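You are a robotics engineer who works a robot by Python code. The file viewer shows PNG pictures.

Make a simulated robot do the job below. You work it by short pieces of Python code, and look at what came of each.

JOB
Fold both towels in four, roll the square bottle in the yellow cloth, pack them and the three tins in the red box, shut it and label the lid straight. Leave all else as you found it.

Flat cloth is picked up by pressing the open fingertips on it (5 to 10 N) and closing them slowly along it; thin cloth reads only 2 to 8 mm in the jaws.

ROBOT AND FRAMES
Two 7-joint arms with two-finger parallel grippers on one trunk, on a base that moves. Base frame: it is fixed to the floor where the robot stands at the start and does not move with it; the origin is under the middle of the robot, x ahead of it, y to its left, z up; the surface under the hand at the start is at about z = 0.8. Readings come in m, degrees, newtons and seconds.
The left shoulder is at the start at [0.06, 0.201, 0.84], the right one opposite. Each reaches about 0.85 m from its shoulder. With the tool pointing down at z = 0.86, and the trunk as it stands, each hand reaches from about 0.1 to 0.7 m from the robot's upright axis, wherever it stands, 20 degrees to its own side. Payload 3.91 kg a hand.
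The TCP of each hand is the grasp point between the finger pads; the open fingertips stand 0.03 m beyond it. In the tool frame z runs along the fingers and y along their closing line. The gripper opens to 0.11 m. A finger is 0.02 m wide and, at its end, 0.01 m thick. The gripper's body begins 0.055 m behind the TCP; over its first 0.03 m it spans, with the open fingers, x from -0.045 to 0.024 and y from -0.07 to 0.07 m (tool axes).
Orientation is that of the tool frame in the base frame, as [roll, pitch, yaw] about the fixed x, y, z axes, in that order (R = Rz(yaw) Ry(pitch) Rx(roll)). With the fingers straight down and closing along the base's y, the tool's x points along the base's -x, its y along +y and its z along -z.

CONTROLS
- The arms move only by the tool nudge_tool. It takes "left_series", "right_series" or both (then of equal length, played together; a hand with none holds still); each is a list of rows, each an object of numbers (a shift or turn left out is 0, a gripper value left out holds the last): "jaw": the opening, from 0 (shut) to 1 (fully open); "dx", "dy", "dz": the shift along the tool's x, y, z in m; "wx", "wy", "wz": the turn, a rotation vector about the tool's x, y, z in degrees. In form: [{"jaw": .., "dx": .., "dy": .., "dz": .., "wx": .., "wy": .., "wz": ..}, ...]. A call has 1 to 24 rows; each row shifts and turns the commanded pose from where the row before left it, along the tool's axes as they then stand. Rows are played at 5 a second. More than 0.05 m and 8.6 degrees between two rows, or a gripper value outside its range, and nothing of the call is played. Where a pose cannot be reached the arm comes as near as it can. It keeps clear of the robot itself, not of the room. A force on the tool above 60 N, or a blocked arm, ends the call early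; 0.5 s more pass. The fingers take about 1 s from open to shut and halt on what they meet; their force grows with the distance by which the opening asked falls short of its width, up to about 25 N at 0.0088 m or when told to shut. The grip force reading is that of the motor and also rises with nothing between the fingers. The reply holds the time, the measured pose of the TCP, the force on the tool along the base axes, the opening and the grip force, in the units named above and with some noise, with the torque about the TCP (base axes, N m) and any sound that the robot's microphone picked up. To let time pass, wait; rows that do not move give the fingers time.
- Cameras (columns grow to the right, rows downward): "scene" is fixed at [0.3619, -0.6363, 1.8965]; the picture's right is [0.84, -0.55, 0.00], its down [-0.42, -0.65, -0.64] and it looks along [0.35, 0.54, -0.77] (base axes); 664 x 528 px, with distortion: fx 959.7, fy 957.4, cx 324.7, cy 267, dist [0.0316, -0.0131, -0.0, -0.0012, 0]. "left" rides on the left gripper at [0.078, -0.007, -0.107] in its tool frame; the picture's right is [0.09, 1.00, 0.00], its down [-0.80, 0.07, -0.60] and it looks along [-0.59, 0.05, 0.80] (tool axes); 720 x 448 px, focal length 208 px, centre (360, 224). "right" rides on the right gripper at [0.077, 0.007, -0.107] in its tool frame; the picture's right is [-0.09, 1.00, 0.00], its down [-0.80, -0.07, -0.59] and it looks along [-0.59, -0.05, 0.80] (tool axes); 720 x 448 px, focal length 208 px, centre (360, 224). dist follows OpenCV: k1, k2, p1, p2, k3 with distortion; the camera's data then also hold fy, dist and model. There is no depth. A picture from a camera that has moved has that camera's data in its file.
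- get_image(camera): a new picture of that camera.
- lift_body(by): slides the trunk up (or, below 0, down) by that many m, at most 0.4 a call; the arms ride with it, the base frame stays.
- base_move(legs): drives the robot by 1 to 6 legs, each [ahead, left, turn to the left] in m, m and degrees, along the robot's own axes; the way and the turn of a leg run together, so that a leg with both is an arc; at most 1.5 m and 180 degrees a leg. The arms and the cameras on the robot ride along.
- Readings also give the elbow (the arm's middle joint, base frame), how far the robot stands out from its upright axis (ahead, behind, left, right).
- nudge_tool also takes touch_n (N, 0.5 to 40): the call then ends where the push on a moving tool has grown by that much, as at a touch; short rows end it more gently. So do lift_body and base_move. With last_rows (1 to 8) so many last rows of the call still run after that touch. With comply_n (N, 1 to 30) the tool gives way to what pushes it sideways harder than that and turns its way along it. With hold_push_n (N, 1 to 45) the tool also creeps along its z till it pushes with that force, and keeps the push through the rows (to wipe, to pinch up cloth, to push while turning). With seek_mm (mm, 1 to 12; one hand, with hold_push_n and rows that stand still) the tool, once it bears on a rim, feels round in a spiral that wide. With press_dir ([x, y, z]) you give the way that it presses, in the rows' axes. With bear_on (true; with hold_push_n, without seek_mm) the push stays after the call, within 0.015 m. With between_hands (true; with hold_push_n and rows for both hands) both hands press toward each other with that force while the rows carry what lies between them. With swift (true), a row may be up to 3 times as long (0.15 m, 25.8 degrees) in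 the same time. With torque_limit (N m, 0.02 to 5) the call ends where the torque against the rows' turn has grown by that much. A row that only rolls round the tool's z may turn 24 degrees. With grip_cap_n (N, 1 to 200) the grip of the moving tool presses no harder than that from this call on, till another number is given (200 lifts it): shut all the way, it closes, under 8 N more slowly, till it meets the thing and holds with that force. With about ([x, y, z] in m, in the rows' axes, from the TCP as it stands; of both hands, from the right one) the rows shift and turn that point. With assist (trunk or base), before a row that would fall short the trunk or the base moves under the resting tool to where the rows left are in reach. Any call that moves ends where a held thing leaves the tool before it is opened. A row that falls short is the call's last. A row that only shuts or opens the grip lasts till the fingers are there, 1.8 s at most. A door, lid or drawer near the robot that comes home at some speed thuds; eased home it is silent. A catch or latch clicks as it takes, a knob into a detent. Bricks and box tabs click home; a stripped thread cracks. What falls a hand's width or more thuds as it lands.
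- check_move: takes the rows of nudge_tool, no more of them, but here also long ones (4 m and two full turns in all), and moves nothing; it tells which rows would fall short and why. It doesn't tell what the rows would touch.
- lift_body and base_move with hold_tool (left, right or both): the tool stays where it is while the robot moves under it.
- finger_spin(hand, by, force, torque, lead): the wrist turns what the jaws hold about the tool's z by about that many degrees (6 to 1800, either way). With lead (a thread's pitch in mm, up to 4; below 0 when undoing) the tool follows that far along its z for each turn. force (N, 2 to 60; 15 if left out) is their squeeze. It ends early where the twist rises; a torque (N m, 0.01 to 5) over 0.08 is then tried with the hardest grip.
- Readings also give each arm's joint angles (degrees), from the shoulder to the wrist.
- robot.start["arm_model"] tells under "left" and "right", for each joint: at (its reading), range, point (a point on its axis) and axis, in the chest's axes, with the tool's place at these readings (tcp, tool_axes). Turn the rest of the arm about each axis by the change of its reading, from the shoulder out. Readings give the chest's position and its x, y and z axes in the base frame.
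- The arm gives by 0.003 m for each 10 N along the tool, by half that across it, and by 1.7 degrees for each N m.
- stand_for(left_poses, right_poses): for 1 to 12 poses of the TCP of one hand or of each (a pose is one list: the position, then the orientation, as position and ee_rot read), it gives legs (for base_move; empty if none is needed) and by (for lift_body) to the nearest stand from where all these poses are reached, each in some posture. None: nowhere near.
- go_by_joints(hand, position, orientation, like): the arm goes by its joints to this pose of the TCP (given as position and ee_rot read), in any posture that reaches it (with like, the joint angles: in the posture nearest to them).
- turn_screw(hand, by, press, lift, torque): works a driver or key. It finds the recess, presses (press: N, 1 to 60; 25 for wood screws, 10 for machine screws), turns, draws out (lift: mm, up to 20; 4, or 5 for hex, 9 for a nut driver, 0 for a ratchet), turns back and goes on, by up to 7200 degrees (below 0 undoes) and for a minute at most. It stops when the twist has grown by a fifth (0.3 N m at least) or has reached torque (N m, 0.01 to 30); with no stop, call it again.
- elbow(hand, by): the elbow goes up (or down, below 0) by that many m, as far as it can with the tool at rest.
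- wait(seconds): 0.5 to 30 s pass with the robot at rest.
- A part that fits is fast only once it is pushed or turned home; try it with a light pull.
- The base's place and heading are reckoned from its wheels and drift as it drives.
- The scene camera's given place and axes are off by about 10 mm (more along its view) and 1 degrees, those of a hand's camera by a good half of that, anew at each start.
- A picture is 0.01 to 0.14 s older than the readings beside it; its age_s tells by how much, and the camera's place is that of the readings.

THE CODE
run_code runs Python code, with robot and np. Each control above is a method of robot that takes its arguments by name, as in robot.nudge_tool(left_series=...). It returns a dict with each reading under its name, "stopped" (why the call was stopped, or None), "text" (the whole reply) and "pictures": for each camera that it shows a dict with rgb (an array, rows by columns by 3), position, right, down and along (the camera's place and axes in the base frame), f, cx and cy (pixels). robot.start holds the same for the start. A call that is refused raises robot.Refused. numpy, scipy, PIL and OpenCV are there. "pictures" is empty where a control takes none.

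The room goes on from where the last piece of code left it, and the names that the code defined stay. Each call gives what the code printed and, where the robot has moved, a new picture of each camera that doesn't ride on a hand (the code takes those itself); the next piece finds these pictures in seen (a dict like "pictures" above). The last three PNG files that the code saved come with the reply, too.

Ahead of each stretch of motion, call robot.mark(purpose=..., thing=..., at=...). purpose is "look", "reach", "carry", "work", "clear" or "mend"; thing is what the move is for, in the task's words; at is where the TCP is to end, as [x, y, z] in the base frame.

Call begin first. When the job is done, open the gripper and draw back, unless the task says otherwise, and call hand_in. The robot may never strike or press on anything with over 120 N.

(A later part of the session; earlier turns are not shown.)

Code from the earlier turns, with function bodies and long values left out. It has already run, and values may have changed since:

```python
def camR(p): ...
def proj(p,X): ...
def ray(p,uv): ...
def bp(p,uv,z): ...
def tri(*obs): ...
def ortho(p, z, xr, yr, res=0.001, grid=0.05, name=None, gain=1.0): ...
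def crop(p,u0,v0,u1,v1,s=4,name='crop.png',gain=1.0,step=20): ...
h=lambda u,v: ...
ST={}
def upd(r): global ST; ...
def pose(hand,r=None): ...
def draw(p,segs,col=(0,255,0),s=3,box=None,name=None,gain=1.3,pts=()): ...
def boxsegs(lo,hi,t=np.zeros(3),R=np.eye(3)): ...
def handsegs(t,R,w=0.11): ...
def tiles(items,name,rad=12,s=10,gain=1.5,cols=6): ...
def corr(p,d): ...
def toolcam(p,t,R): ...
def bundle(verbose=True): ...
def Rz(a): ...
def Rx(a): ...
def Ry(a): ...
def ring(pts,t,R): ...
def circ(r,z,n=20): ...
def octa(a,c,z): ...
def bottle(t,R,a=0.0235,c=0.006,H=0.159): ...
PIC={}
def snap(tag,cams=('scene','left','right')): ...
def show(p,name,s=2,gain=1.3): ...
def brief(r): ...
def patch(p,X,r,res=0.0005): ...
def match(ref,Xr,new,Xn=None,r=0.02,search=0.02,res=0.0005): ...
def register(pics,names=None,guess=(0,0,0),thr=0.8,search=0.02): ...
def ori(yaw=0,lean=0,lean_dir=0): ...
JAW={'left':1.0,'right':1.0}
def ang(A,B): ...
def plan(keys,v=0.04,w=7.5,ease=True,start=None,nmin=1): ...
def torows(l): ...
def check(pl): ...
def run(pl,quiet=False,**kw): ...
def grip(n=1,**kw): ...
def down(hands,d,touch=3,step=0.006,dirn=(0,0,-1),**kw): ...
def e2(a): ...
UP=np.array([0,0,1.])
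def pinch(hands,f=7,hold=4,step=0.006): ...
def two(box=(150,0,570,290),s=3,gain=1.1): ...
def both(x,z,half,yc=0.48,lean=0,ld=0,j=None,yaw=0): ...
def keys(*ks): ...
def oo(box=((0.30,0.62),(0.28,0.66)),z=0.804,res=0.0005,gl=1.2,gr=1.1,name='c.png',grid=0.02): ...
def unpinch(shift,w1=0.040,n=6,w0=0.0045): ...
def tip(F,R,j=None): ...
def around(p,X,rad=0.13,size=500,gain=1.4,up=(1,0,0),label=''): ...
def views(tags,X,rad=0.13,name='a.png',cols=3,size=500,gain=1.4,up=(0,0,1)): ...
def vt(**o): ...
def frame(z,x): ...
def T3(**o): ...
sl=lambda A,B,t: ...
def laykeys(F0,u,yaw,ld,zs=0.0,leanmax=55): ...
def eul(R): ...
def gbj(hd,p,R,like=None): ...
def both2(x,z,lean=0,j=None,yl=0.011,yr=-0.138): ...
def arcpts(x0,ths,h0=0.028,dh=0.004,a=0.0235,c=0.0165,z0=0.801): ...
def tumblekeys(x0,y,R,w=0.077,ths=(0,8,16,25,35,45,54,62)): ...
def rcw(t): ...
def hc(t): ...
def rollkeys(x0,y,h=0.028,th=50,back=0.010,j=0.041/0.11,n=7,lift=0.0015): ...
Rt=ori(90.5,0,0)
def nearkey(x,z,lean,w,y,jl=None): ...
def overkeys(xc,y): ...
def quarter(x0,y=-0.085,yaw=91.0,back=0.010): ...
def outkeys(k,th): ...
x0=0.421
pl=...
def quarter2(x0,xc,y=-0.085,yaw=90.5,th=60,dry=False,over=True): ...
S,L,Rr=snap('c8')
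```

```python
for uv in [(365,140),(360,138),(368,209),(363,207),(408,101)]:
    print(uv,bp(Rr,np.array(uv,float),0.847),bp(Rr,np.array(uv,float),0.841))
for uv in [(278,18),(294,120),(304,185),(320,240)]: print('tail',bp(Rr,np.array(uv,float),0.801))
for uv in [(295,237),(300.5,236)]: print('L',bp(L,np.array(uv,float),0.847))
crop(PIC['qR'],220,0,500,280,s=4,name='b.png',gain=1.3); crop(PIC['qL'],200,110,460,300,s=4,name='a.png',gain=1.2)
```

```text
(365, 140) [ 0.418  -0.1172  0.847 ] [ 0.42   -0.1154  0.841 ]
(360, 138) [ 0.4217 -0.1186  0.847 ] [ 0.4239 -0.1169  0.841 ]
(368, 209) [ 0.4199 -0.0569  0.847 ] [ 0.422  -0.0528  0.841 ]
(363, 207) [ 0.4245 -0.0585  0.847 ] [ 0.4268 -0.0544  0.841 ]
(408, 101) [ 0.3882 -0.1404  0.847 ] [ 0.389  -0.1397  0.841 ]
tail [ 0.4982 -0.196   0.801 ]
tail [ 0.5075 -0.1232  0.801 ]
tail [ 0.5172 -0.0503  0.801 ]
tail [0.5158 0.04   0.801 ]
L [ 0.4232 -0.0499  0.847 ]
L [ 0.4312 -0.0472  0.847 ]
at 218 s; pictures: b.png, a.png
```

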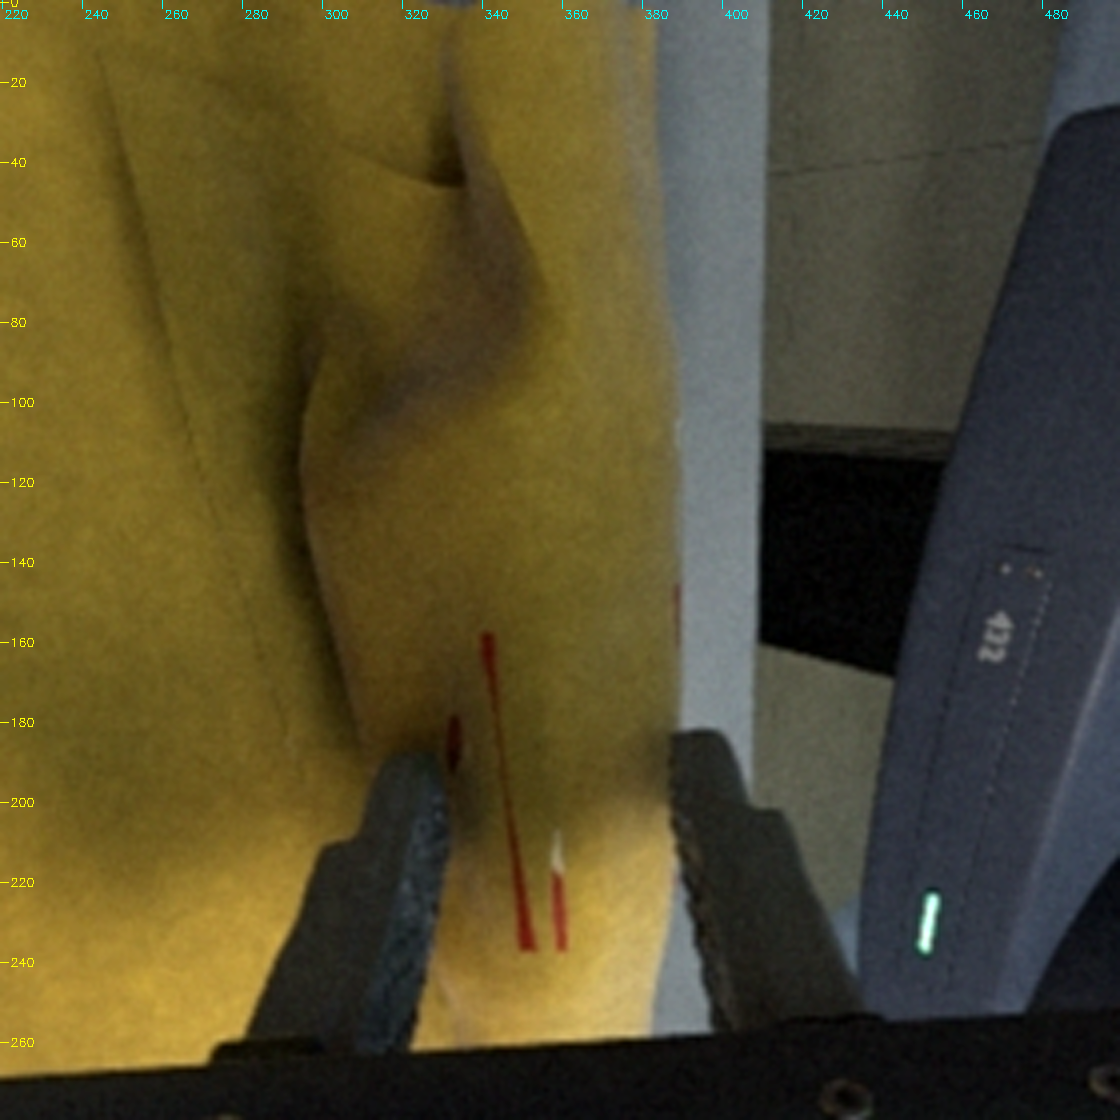

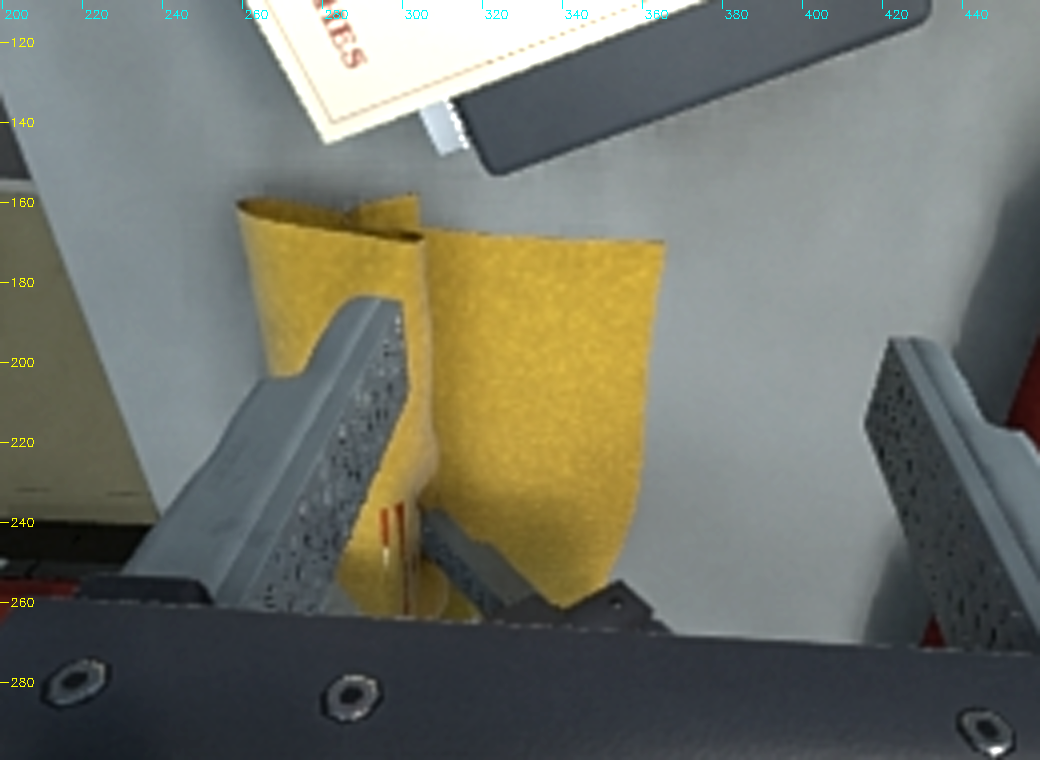

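```python
def grab_roll(x0,xc,y=-0.085,yaw=89.5,th=47,h=0.020,pre=()):
    Rt=ori(yaw,0,0); j=0.037/0.11
    pl=plan({'right':list(pre)+[tip((x0,y,0.801+h),Rt,0.58)]},v=0.022,ease=False)
    r=run(pl,quiet=True)
    if r['stopped']: brief(r); return r
    r=grip(2,right=j)
    if not(0.042<r['right_grip_width']<0.053 and r['right_grasp_force']>12): print('unexpected grip'); return r
    rk=rollkeys(x0,y,h=h,th=th,back=x0-xc,n=7,j=j,lift=0.0015)
    return run({'right':[pose('right')+(JAW['right'],)]+rk})
robot.mark(purpose='mend',thing='square bottle in the yellow cloth',at=[0.436,-0.085,0.848])
r=grab_roll(0.406,0.416,pre=[tip((0.407,-0.085,0.850),ori(89.5,3,0),0.63)])
S,L,Rr=snap('c9')
crop(L,200,110,460,300,s=4,name='a.png',gain=1.2); crop(Rr,220,0,500,280,s=4,name='b.png',gain=1.3)
```

```text
t 220.2 stopped: None
  left [0.5052 0.0755 0.9747] [-180.     0.    90.8] F [0.3 0.2 0. ] w 0.0863 g 0.1 q [-28  41  -5  79 -16  69 -57]
  right [ 0.4056 -0.0845  0.8508] [179.8   0.1 -90.5] F [-0.4 -0.4  0.7] w 0.0457 g 24.8 q [-11  35   4 114 -34  42 -48]
   right joints allow a turn about the tool's z of: [300.0, -140.0] | trunk travel left (down, up): [-0.463, 0.127] | robot x, y, heading: [0.0025, 0.0432, -0.3] | chest position: [0.0007, 0.0424, 1.0186]
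t 222.1 stopped: None
  left [0.5051 0.0755 0.9749] [-180.     0.    90.8] F [ 0.8  0.  -0.1] w 0.0863 g 0.0 q [-28  41  -5  80 -16  69 -57]
  right [ 0.4368 -0.0857  0.8493] [133.    0.2 -90. ] F [-0.2  0.  -2.2] w 0.0457 g 25.3 q [ -2  63   9  70 -14  98 -67]
   right joints allow a turn about the tool's z of: [290.0, -130.0] | trunk travel left (down, up): [-0.463, 0.127] | robot x, y, heading: [0.0025, 0.0432, -0.3] | chest position: [0.0013, 0.0425, 1.0187]
  miss right [ 0.7 -0.7  0.3] 0.2
at 222 s; pictures: scene, a.png, b.png
```

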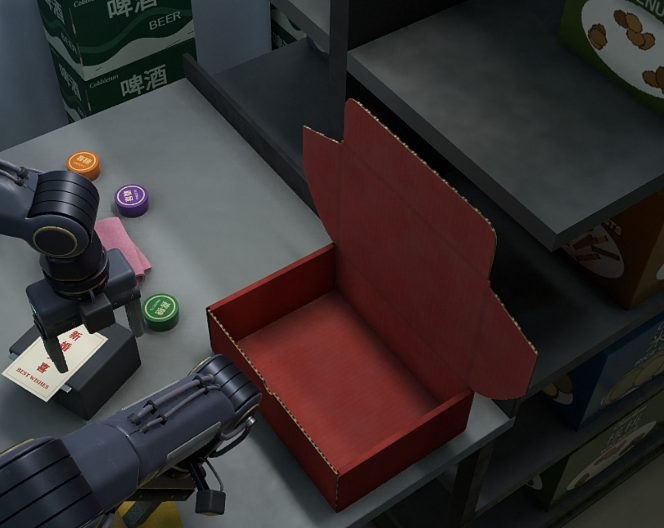

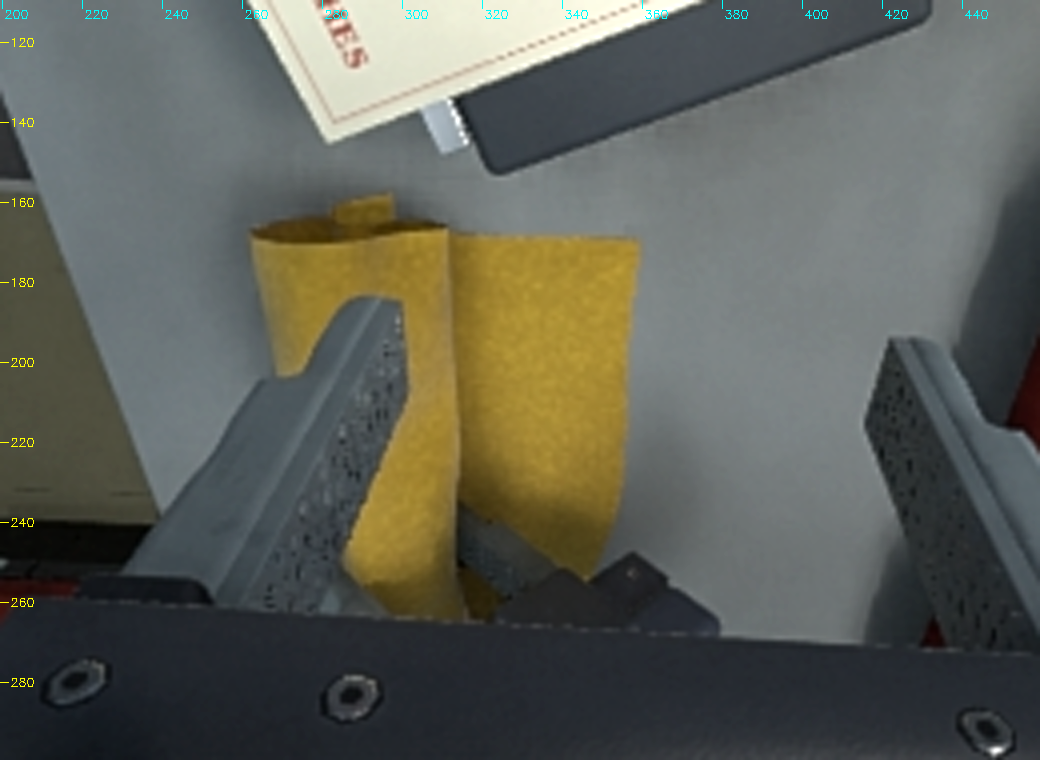

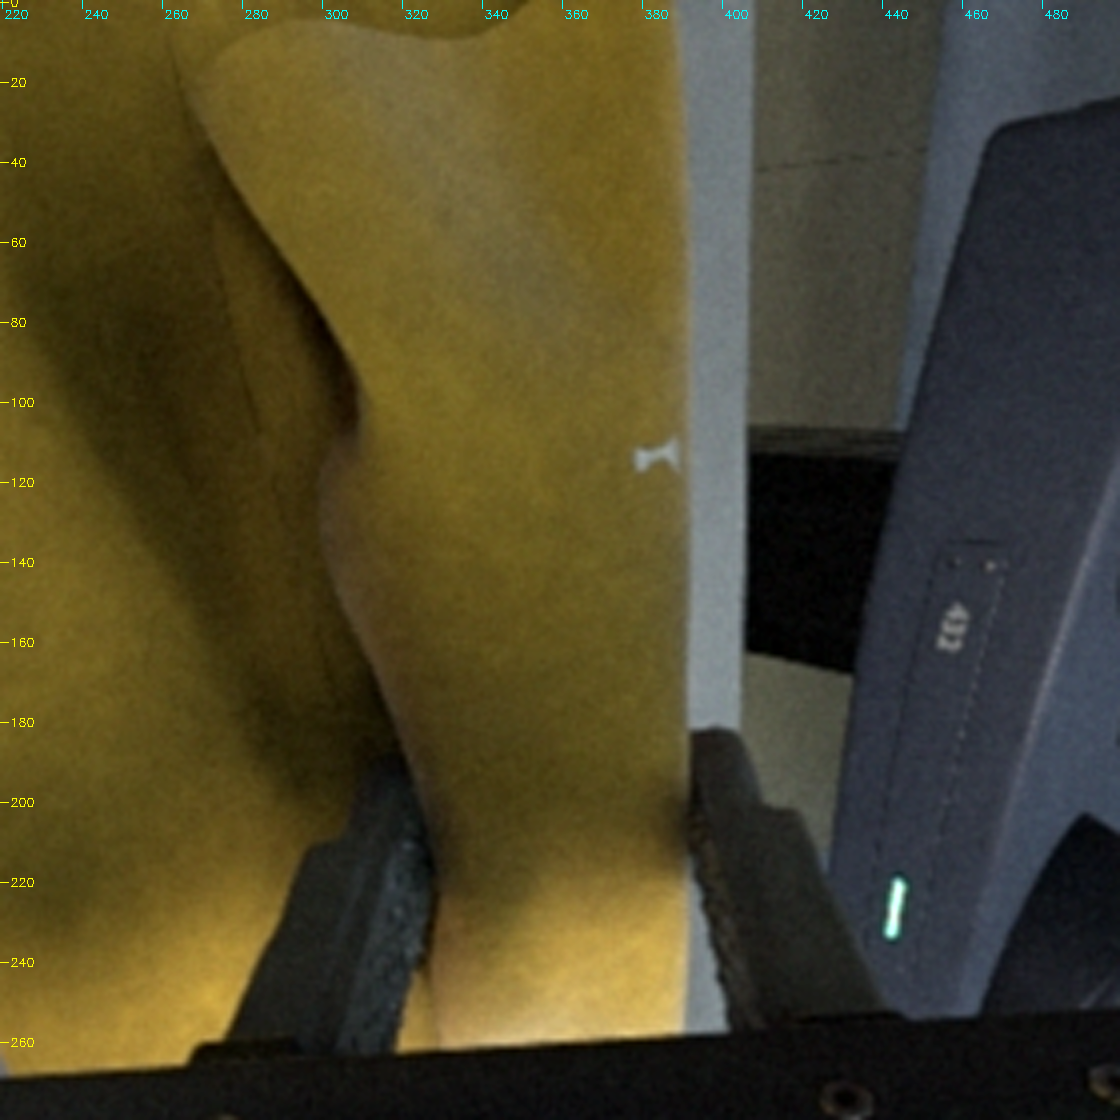

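```python
def overkeys2(xc,y):
    return [nearkey(xc-0.0190,0.8460,42,0.054,y,0.057),nearkey(xc-0.0170,0.8457,35,0.059,y,0.063),nearkey(xc-0.0130,0.8468,27,0.064,y,0.069),
            nearkey(xc-0.0080,0.8483,19,0.069,y,0.073),nearkey(xc-0.0025,0.8497,11,0.073,y,0.074),nearkey(xc+0.0035,0.8503,4,0.074,y),nearkey(xc+0.005,0.854,0,0.074,y)]
def tipover(xc,y=-0.085):
    p,R=pose('right')
    return run({'right':[(p,R,JAW['right']),(p,R,0.051/0.11)]+overkeys2(xc,y)})
r=tipover(0.416)
S,L,Rr=snap('c10')
crop(L,200,110,460,300,s=4,name='a.png',gain=1.2); crop(Rr,220,0,500,280,s=4,name='b.png',gain=1.3)
```

```text
t 224.5 stopped: None
  left [0.5049 0.0756 0.975 ] [-180.     0.    90.8] F [0.1 0.1 0. ] w 0.0863 g 0.1 q [-28  41  -5  79 -16  69 -57]
  right [ 0.4576 -0.0844  0.8837] [-179.8   -0.2  -89.6] F [-0.3 -0.3  0.4] w 0.0731 g 0.0 q [ -9  37   7 102 -31  51 -55]
   right joints allow a turn about the tool's z of: [300.0, -130.0] | trunk travel left (down, up): [-0.463, 0.127] | robot x, y, heading: [0.0025, 0.0432, -0.3] | chest position: [0.0004, 0.0425, 1.0186]
  miss right [-0.4  0.6 -0.3] 0.5
at 225 s; pictures: scene, a.png, b.png
```

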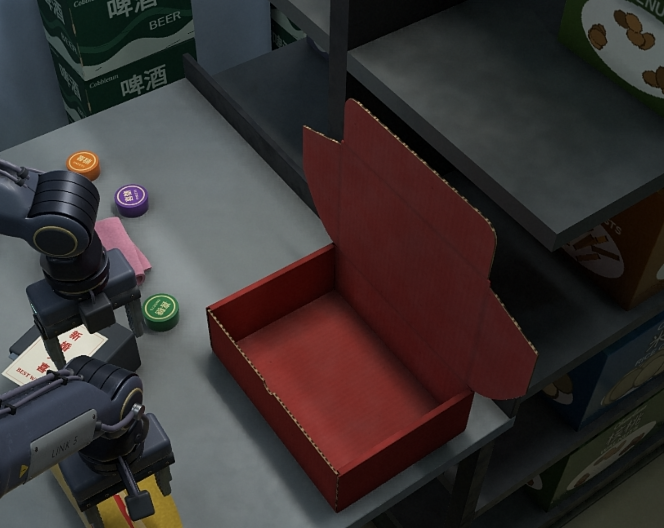

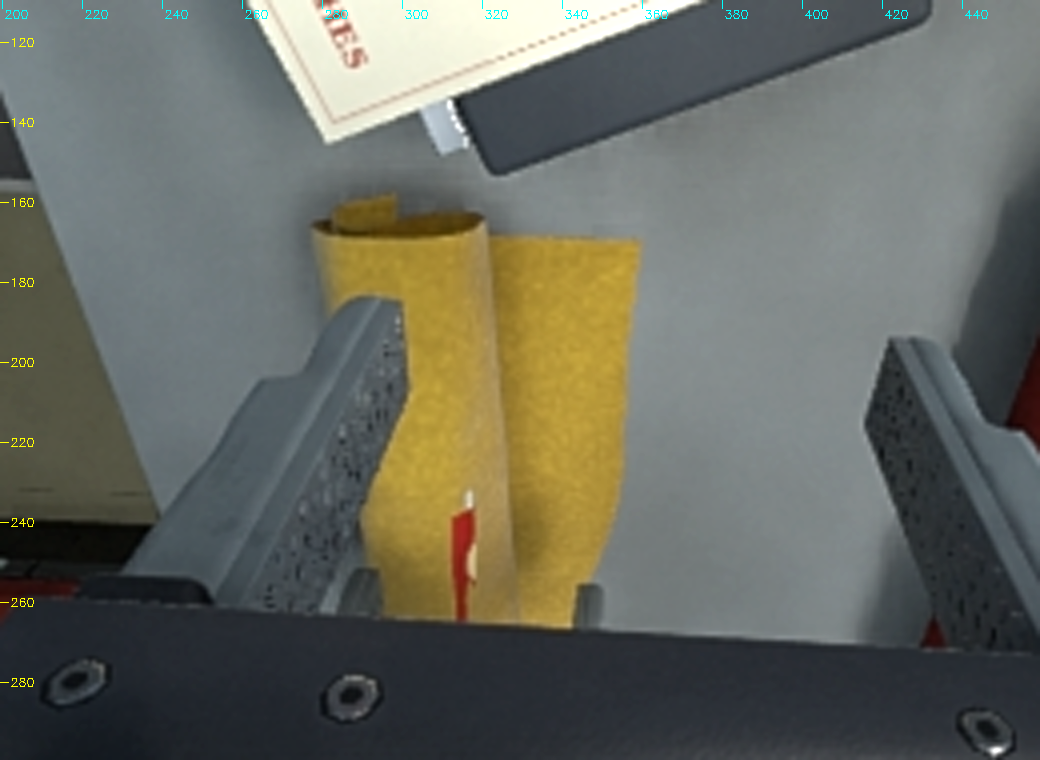

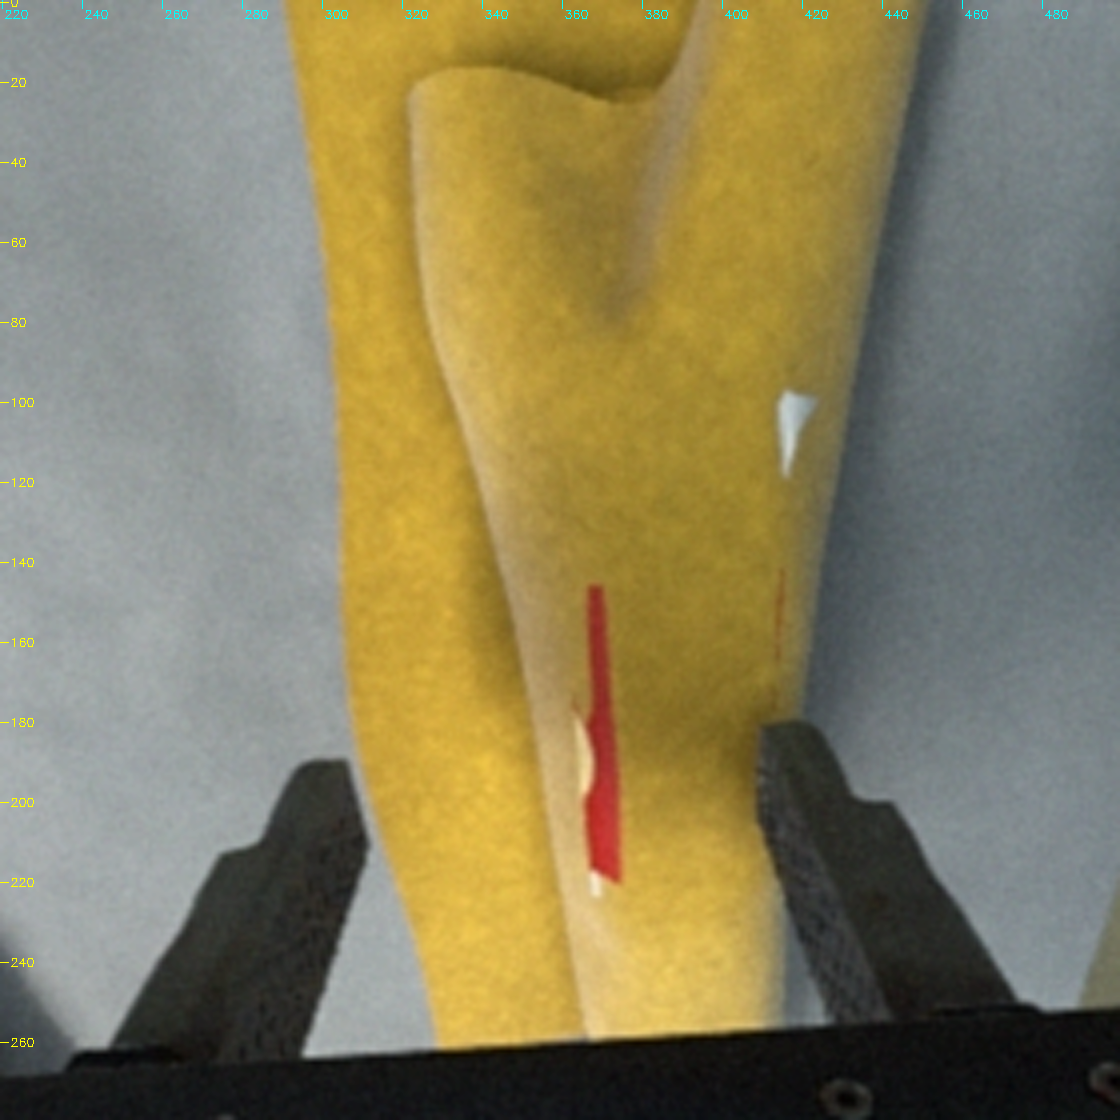

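```python
for uv in [(370,147),(366.5,147),(375,220),(415,145),(416,98),(347,147),(420,160)]:
    print(uv,bp(Rr,np.array(uv,float),0.847),bp(Rr,np.array(uv,float),0.841))
for uv in [(291,3),(304,120),(309,185),(329,260)]: print('tail',bp(Rr,np.array(uv,float),0.801))
for uv in [(359,170),(354,232),(345,264)]: print('tailL',bp(L,np.array(uv,float),0.801))
for uv in [(312.5,238),(317.5,237)]: print('L',bp(L,np.array(uv,float),0.847))
for uv in [(278,165),(321,164),(297,158)]: print('Lend',bp(L,np.array(uv,float),0.81))
```

```text
(370, 147) [ 0.4476 -0.1166  0.847 ] [ 0.4475 -0.1148  0.841 ]
(366.5, 147) [ 0.4499 -0.1168  0.847 ] [ 0.4499 -0.115   0.841 ]
(375, 220) [ 0.4468 -0.0563  0.847 ] [ 0.4466 -0.052   0.841 ]
(415, 145) [ 0.4179 -0.1154  0.847 ] [ 0.4165 -0.1135  0.841 ]
(416, 98) [ 0.4193 -0.1423  0.847 ] [ 0.4179 -0.1416  0.841 ]
(347, 147) [ 0.4628 -0.1179  0.847 ] [ 0.4634 -0.1161  0.841 ]
(420, 160) [ 0.4137 -0.1049  0.847 ] [ 0.4121 -0.1026  0.841 ]
tail [ 0.4911 -0.1951  0.801 ]
tail [ 0.4994 -0.1288  0.801 ]
tail [ 0.5089 -0.0709  0.801 ]
tail [0.5078 0.0364 0.801 ]
tailL [0.507  0.0408 0.801 ]
tailL [ 0.509  -0.0692  0.801 ]
tailL [ 0.4981 -0.1492  0.801 ]
L [ 0.4483 -0.0494  0.847 ]
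L [ 0.4555 -0.0468  0.847 ]
Lend [0.3998 0.0408 0.81  ]
Lend [0.4562 0.0477 0.81  ]
Lend [0.4255 0.0527 0.81  ]
at 225 s; pictures: none, as the robot has not moved
```

```python
robot.mark(purpose='work',thing='square bottle in the yellow cloth',at=[0.485,-0.085,0.884])
r=grab_roll(0.4335,0.4435,yaw=90.5,pre=[tip((0.4385,-0.085,0.852),ori(90.5,0,0),0.65)])
if not r['stopped'] and r['right_grasp_force']>12 and abs(r['right_ee_rot'][0]-133)<3:
    r=tipover(0.4435)
S,L,Rr=snap('c11')
crop(L,200,110,460,300,s=4,name='a.png',gain=1.2); crop(Rr,220,0,500,280,s=4,name='b.png',gain=1.3)
```

```text
t 227.0 stopped: None
  left [0.5051 0.0755 0.9748] [-180.     0.    90.8] F [-0.3  0.3  0.3] w 0.0863 g 0.0 q [-28  41  -5  79 -16  69 -57]
  right [ 0.4335 -0.085   0.8513] [179.8  -0.1 -89.7] F [-0.9  0.   0.8] w 0.0457 g 24.3 q [ -9  38   5 108 -33  45 -52]
   right joints allow a turn about the tool's z of: [300.0, -140.0] | trunk travel left (down, up): [-0.463, 0.127] | robot x, y, heading: [0.0025, 0.0432, -0.3] | chest position: [0.0007, 0.0425, 1.0186]
t 228.9 stopped: None
  left [0.5051 0.0756 0.9749] [-180.     0.    90.8] F [-0.8  0.3  0.1] w 0.0863 g 0.1 q [-28  41  -5  80 -16  69 -57]
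  right [ 0.4632 -0.0844  0.8489] [133.3   0.1 -90.2] F [-0.4 -0.1 -2.9] w 0.0456 g 24.3 q [ -2  66   9  62 -15 102 -68]
   right joints allow a turn about the tool's z of: [280.0, -120.0] | trunk travel left (down, up): [-0.463, 0.127] | robot x, y, heading: [0.0025, 0.0432, -0.3] | chest position: [0.0013, 0.0425, 1.0186]
  miss right [-0.4  0.6 -0.1] 0.4
t 231.3 stopped: None
  left [0.5049 0.0756 0.975 ] [-180.     0.    90.8] F [-0.4  0.2  0.1] w 0.0863 g 0.1 q [-28  41  -5  79 -16  69 -57]
  right [ 0.4858 -0.0853  0.8841] [179.7   0.  -89.7] F [-0.2  0.2  0.1] w 0.0733 g 0.0 q [ -8  40   7  95 -30  54 -58]
   right joints allow a turn about the tool's z of: [300.0, -130.0] | trunk travel left (down, up): [-0.463, 0.127] | robot x, y, heading: [0.0025, 0.0432, -0.3] | chest position: [0.0005, 0.0425, 1.0186]
  miss right [ 0.3 -0.3  0.1] 0.4
at 231 s; pictures: scene, a.png, b.png
```

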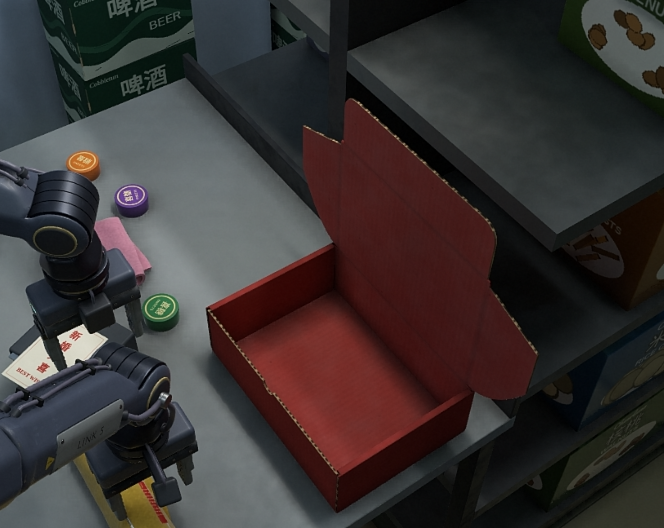

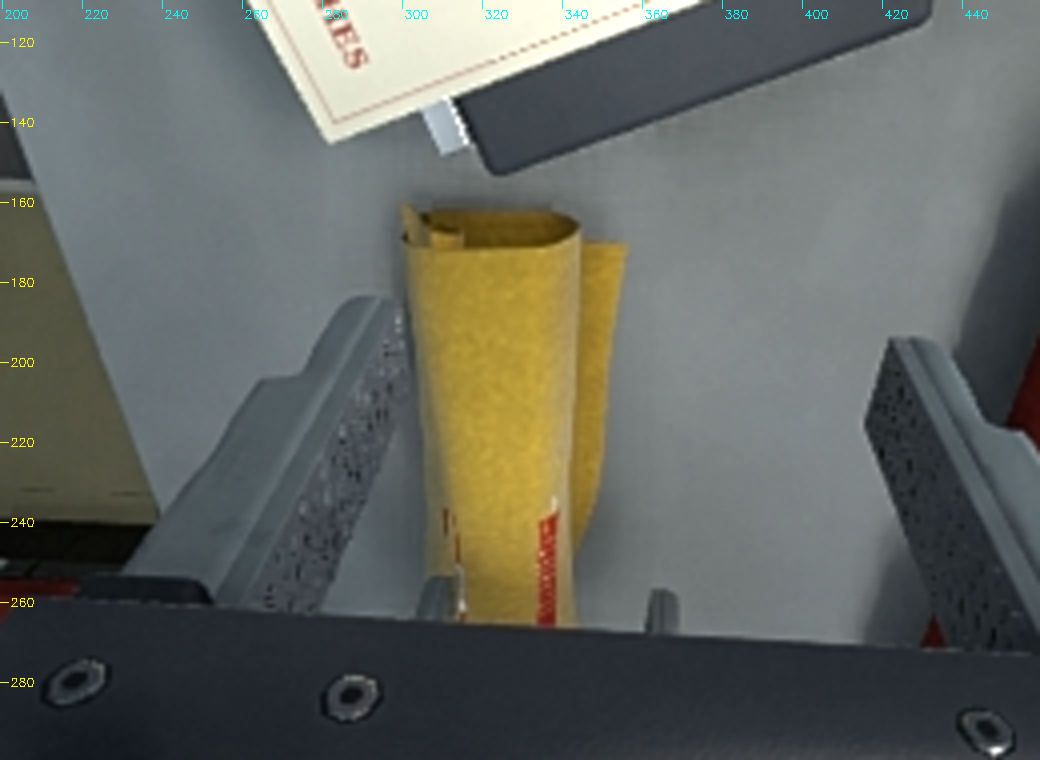

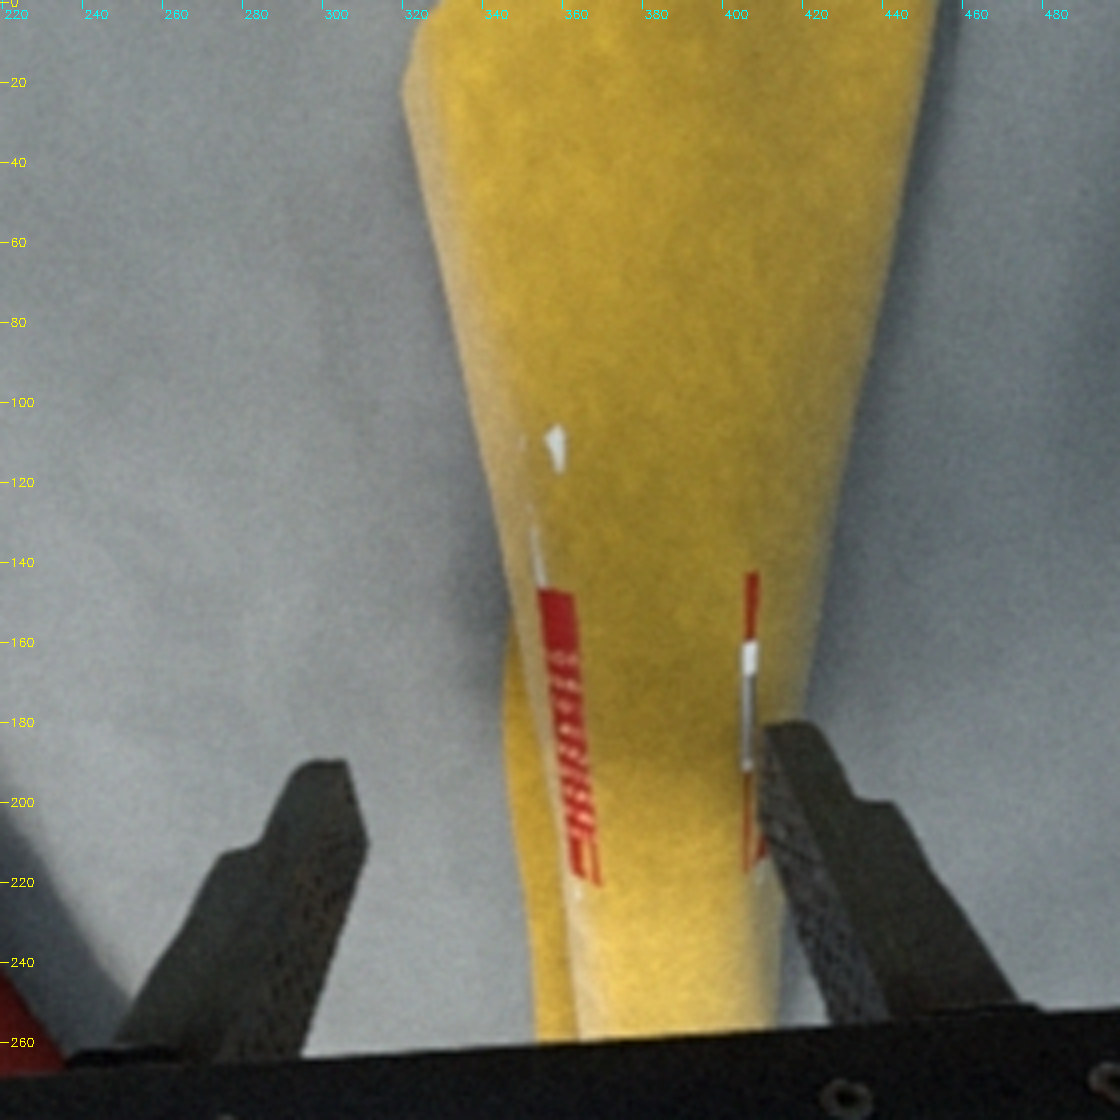

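```python
for uv in [(362,148),(354,148),(370,220),(407.5,144),(406,216)]:
    print(uv,bp(Rr,np.array(uv,float),0.847),bp(Rr,np.array(uv,float),0.841))
for uv in [(356,171),(349,232)]: print('tailL',bp(L,np.array(uv,float),0.801))
for uv in [(300,161),(344,166)]: print('Lend',bp(L,np.array(uv,float),0.81))
def bpx(p,uv,x):
    d=ray(p,np.array(uv,float)); return p['position']+d*(x-p['position'][0])/d[0]
for x in (0.10,0.14,0.17):
    print(x,'chest low edge',bpx(PIC['c0L'],(263,120),x),bpx(PIC['c0R'],(438,200),x),bpx(PIC['c9R'],(432,165),x),'top',bpx(PIC['c0L'],(160,100),x))
for x in (0.0,0.05,0.1): print(x,'column',bpx(PIC['c0L'],(280,45),x),bpx(PIC['c0L'],(280,110),x),bpx(PIC['c0R'],(430,120),x),bpx(PIC['c0R'],(430,170),x))
print(ST['text'])
print(sorted(PIC.keys()))
show(PIC['c9R'],'a.png',s=2,gain=1.6)
```

```text
(362, 148) [ 0.4807 -0.1169  0.847 ] [ 0.4808 -0.1151  0.841 ]
(354, 148) [ 0.4861 -0.1174  0.847 ] [ 0.4864 -0.1155  0.841 ]
(370, 220) [ 0.4788 -0.057   0.847 ] [ 0.4788 -0.0527  0.841 ]
(407.5, 144) [ 0.4506 -0.1169  0.847 ] [ 0.4493 -0.115   0.841 ]
(406, 216) [ 0.4488 -0.0585  0.847 ] [ 0.4475 -0.0542  0.841 ]
tailL [0.5029 0.039  0.801 ]
tailL [ 0.5004 -0.07    0.801 ]
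Lend [0.4289 0.0492 0.81  ]
Lend [0.4864 0.048  0.81  ]
0.1 chest low edge [ 0.1    -0.0133  0.7303] [0.1    0.085  0.7199] [0.1    0.0192 0.7338] top [0.1    0.0228 0.8827]
0.14 chest low edge [ 0.14   -0.0044  0.7518] [0.14   0.0583 0.7421] [0.14   0.0014 0.7527] top [0.14   0.0284 0.8905]
0.17 chest low edge [0.17   0.0023 0.7679] [0.17   0.0384 0.7587] [ 0.17   -0.0118  0.7669] top [0.17   0.0326 0.8963]
0.0 column [0.     0.1168 0.6082] [ 0.     -0.0149  0.6261] [ 0.     -0.0799  0.6004] [0.     0.0607 0.6208]
0.05 column [0.05   0.114  0.6413] [ 0.05   -0.0057  0.6576] [ 0.05   -0.0921  0.634 ] [0.05   0.0357 0.6525]
0.1 column [0.1    0.1111 0.6745] [0.1    0.0035 0.689 ] [ 0.1    -0.1043  0.6676] [0.1    0.0107 0.6843]
time: 231.3
left_position: [0.5049, 0.0756, 0.975]
left_ee_rot: [-180.0, 0.0, 90.8]
left_force: [-0.4, 0.2, 0.1]
left_ft_torque: [-0.03, -0.04, -0.01]
left_grip_width: 0.0863
left_grasp_force: 0.1
left_joint angles: [-28.4, 41.3, -4.9, 79.4, -16.1, 68.7, -57.3]
left_elbow: [0.256, 0.23, 1.294]
right_position: [0.4858, -0.0853, 0.8841]
right_ee_rot: [179.7, 0.0, -89.7]
right_force: [-0.2, 0.2, 0.1]
right_ft_torque: [-0.03, -0.02, 0.0]
right_grip_width: 0.0733
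right_grasp_force: 0.0
right_joint angles: [-7.7, 39.9, 7.2, 94.9, -30.1, 54.5, -57.6]
right_elbow: [0.272, -0.222, 1.272]
right joints allow a turn about the tool's z of: [300.0, -130.0]
trunk travel left (down, up): [-0.463, 0.127]
robot x, y, heading: [0.0025, 0.0432, -0.3]
stands out: [0.56, 0.29, 0.3, 0.33]
chest position: [0.0005, 0.0425, 1.0186]
chest axes: [[1.0, -0.0071, -0.002], [0.0071, 1.0, 0.0002], [0.002, -0.0003, 1.0]]
['AL', 'AR', 'AS', 'BL', 'BR', 'BS', 'CL', 'CR', 'CS', 'DL', 'DR', 'DS', 'EL', 'ER', 'ES', 'FL', 'FR', 'FS', 'GL', 'GR', 'GS', 'HL', 'HR', 'HS', 'IL', 'IR', 'IS', 'JL', 'JR', 'JS', 'KL', 'KR', 'KS', 'ML', 'MR', 'MS', 'NL', 'NR', 'NS', 'OL', 'OR', 'OS', 'PL', 'PR', 'PS', 'QL', 'QR', 'QS', 'RL', 'RR', 'RS', 'SL', 'SR', 'SS', 'TL', 'TR', 'TS', 'aL', 'aR', 'aS', 'bL', 'bR', 'bS', 'c0L', 'c0R', 'c0S', 'c10L', 'c10R', 'c10S', 'c11L', 'c11R', 'c11S', 'c1L', 'c1R', 'c1S', 'c2L', 'c2R', 'c2S', 'c3L', 'c3R', 'c3S', 'c4L', 'c4R', 'c4S', 'c5L', 'c5R', 'c5S', 'c6L', 'c6R', 'c6S', 'c7L', 'c7R', 'c7S', 'c8L', 'c8R', 'c8S', 'c9L', 'c9R', 'c9S', 'cL', 'cR', 'cS', 'dL', 'dR', 'dS', 'eL', 'eR', 'eS', 'fL', 'fR', 'fS', 'gL', 'gR', 'gS', 'hL', 'hR', 'hS', 'iL', 'iR', 'iS', 'jL', 'jR', 'jS', 'kL', 'kR', 'kS', 'lL', 'lR', 'lS', 'mL', 'mR', 'mS', 'nL', 'nR', 'nS', 'oL', 'oR', 'oS', 'pL', 'pR', 'pS', 'qL', 'qR', 'qS', 'r0L', 'r0R', 'r0S', 'rL', 'rR', 'rS', 'sL', 'sR', 'sS', 'tL', 'tR', 'tS', 'uL', 'uR', 'uS', 'vL', 'vR', 'vS', 'wL', 'wR', 'wS', 'x0L', 'x0R', 'x0S', 'xL', 'xR', 'xS', 'yL', 'yR', 'yS', 'zL', 'zR', 'zS']
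at 231 s; pictures: a.png
```

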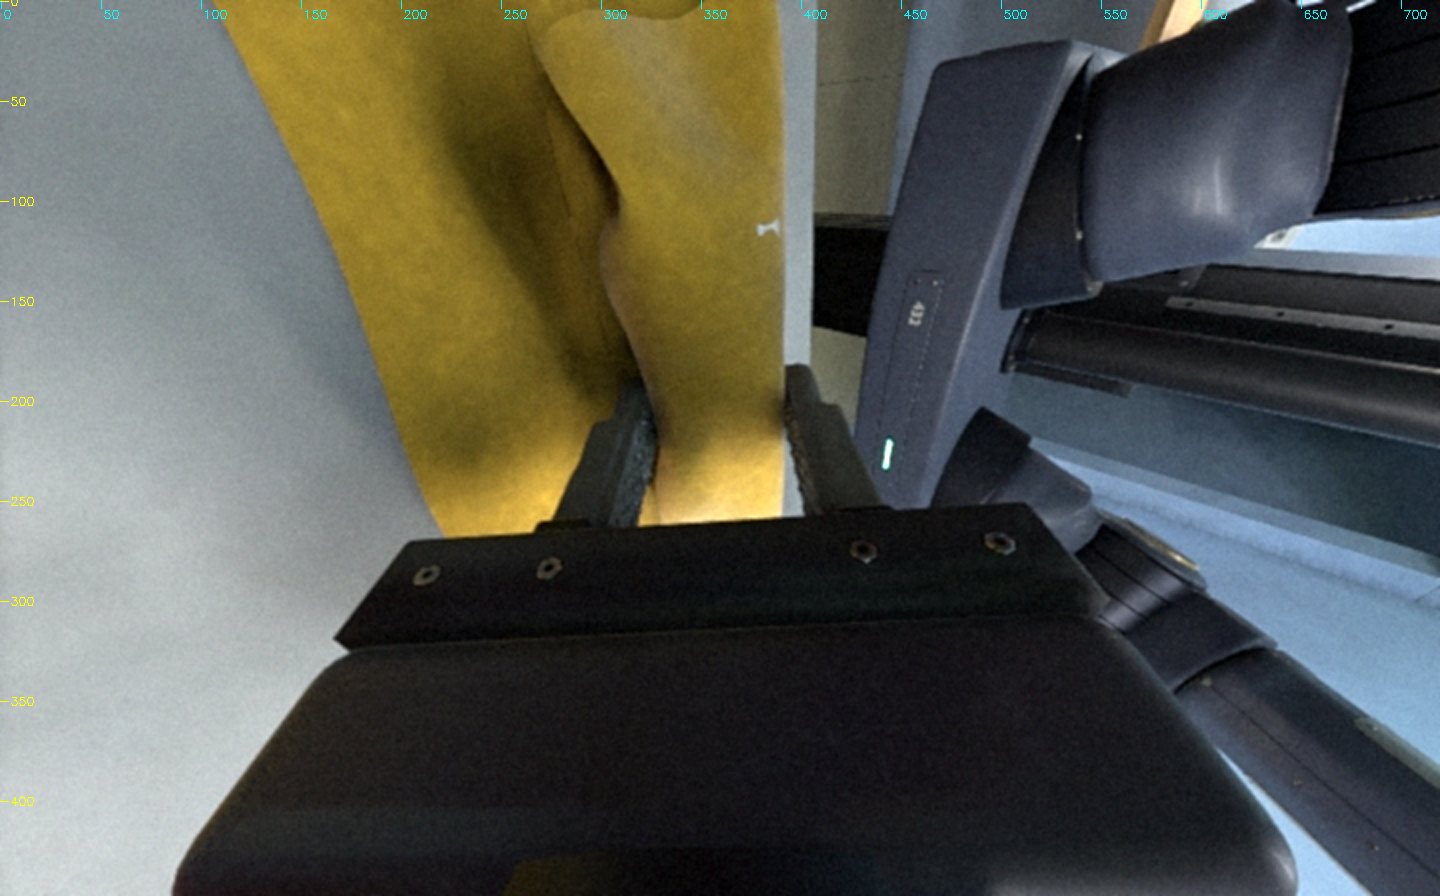

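```python
robot.mark(purpose='work',thing='square bottle in the yellow cloth',at=[0.507,-0.085,0.884])
r=grab_roll(0.465,0.465,yaw=91,pre=[tip((0.469,-0.085,0.852),ori(91,0,0),0.65)])
if not r['stopped'] and r['right_grasp_force']>12 and abs(r['right_ee_rot'][0]-133)<3:
    r=tipover(0.465)
S,L,Rr=snap('c12')
crop(L,220,110,480,300,s=4,name='a.png',gain=1.2); crop(Rr,220,0,500,280,s=4,name='b.png',gain=1.3)
```

```text
t 234.1 stopped: None
  left [0.5051 0.0755 0.9748] [-180.     0.    90.8] F [0.4 0.5 0.1] w 0.0863 g 0.0 q [-28  41  -5  79 -16  69 -57]
  right [ 0.4652 -0.0845  0.8505] [-179.9   -0.2  -89.4] F [-0.8 -0.4  0.2] w 0.0462 g 25.3 q [ -8  41   5 101 -33  47 -54]
   right joints allow a turn about the tool's z of: [300.0, -140.0] | trunk travel left (down, up): [-0.463, 0.127] | robot x, y, heading: [0.0025, 0.0432, -0.3] | chest position: [0.0008, 0.0424, 1.0186]
t 236.0 stopped: None
  left [0.5051 0.0756 0.9749] [-180.     0.    90.8] F [0.  0.4 0. ] w 0.0863 g 0.0 q [-28  41  -5  80 -16  69 -57]
  right [ 0.4851 -0.0855  0.8493] [133.1   0.1 -89.8] F [-0.1  0.  -3.3] w 0.0463 g 24.7 q [ -3  70   9  54 -16 107 -70]
   right joints allow a turn about the tool's z of: [270.0, -110.0] | trunk travel left (down, up): [-0.463, 0.127] | robot x, y, heading: [0.0025, 0.0432, -0.3] | chest position: [0.0014, 0.0425, 1.0186]
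  miss right [-0.  -0.5  0.3] 0.2
t 238.6 stopped: None
  left [0.5049 0.0756 0.975 ] [-180.     0.    90.8] F [-0.2  0.3 -0.2] w 0.0863 g 0.1 q [-28  41  -5  79 -16  69 -57]
  right [ 0.5071 -0.0847  0.8846] [180.    0.1 -89.8] F [-0.5 -0.1  0.2] w 0.0732 g 0.1 q [ -7  42   7  90 -30  56 -59]
   right joints allow a turn about the tool's z of: [290.0, -130.0] | trunk travel left (down, up): [-0.463, 0.127] | robot x, y, heading: [0.0025, 0.0432, -0.3] | chest position: [0.0005, 0.0425, 1.0186]
  miss right [0.1 0.3 0.6] 0.2
at 239 s; pictures: scene, a.png, b.png
```

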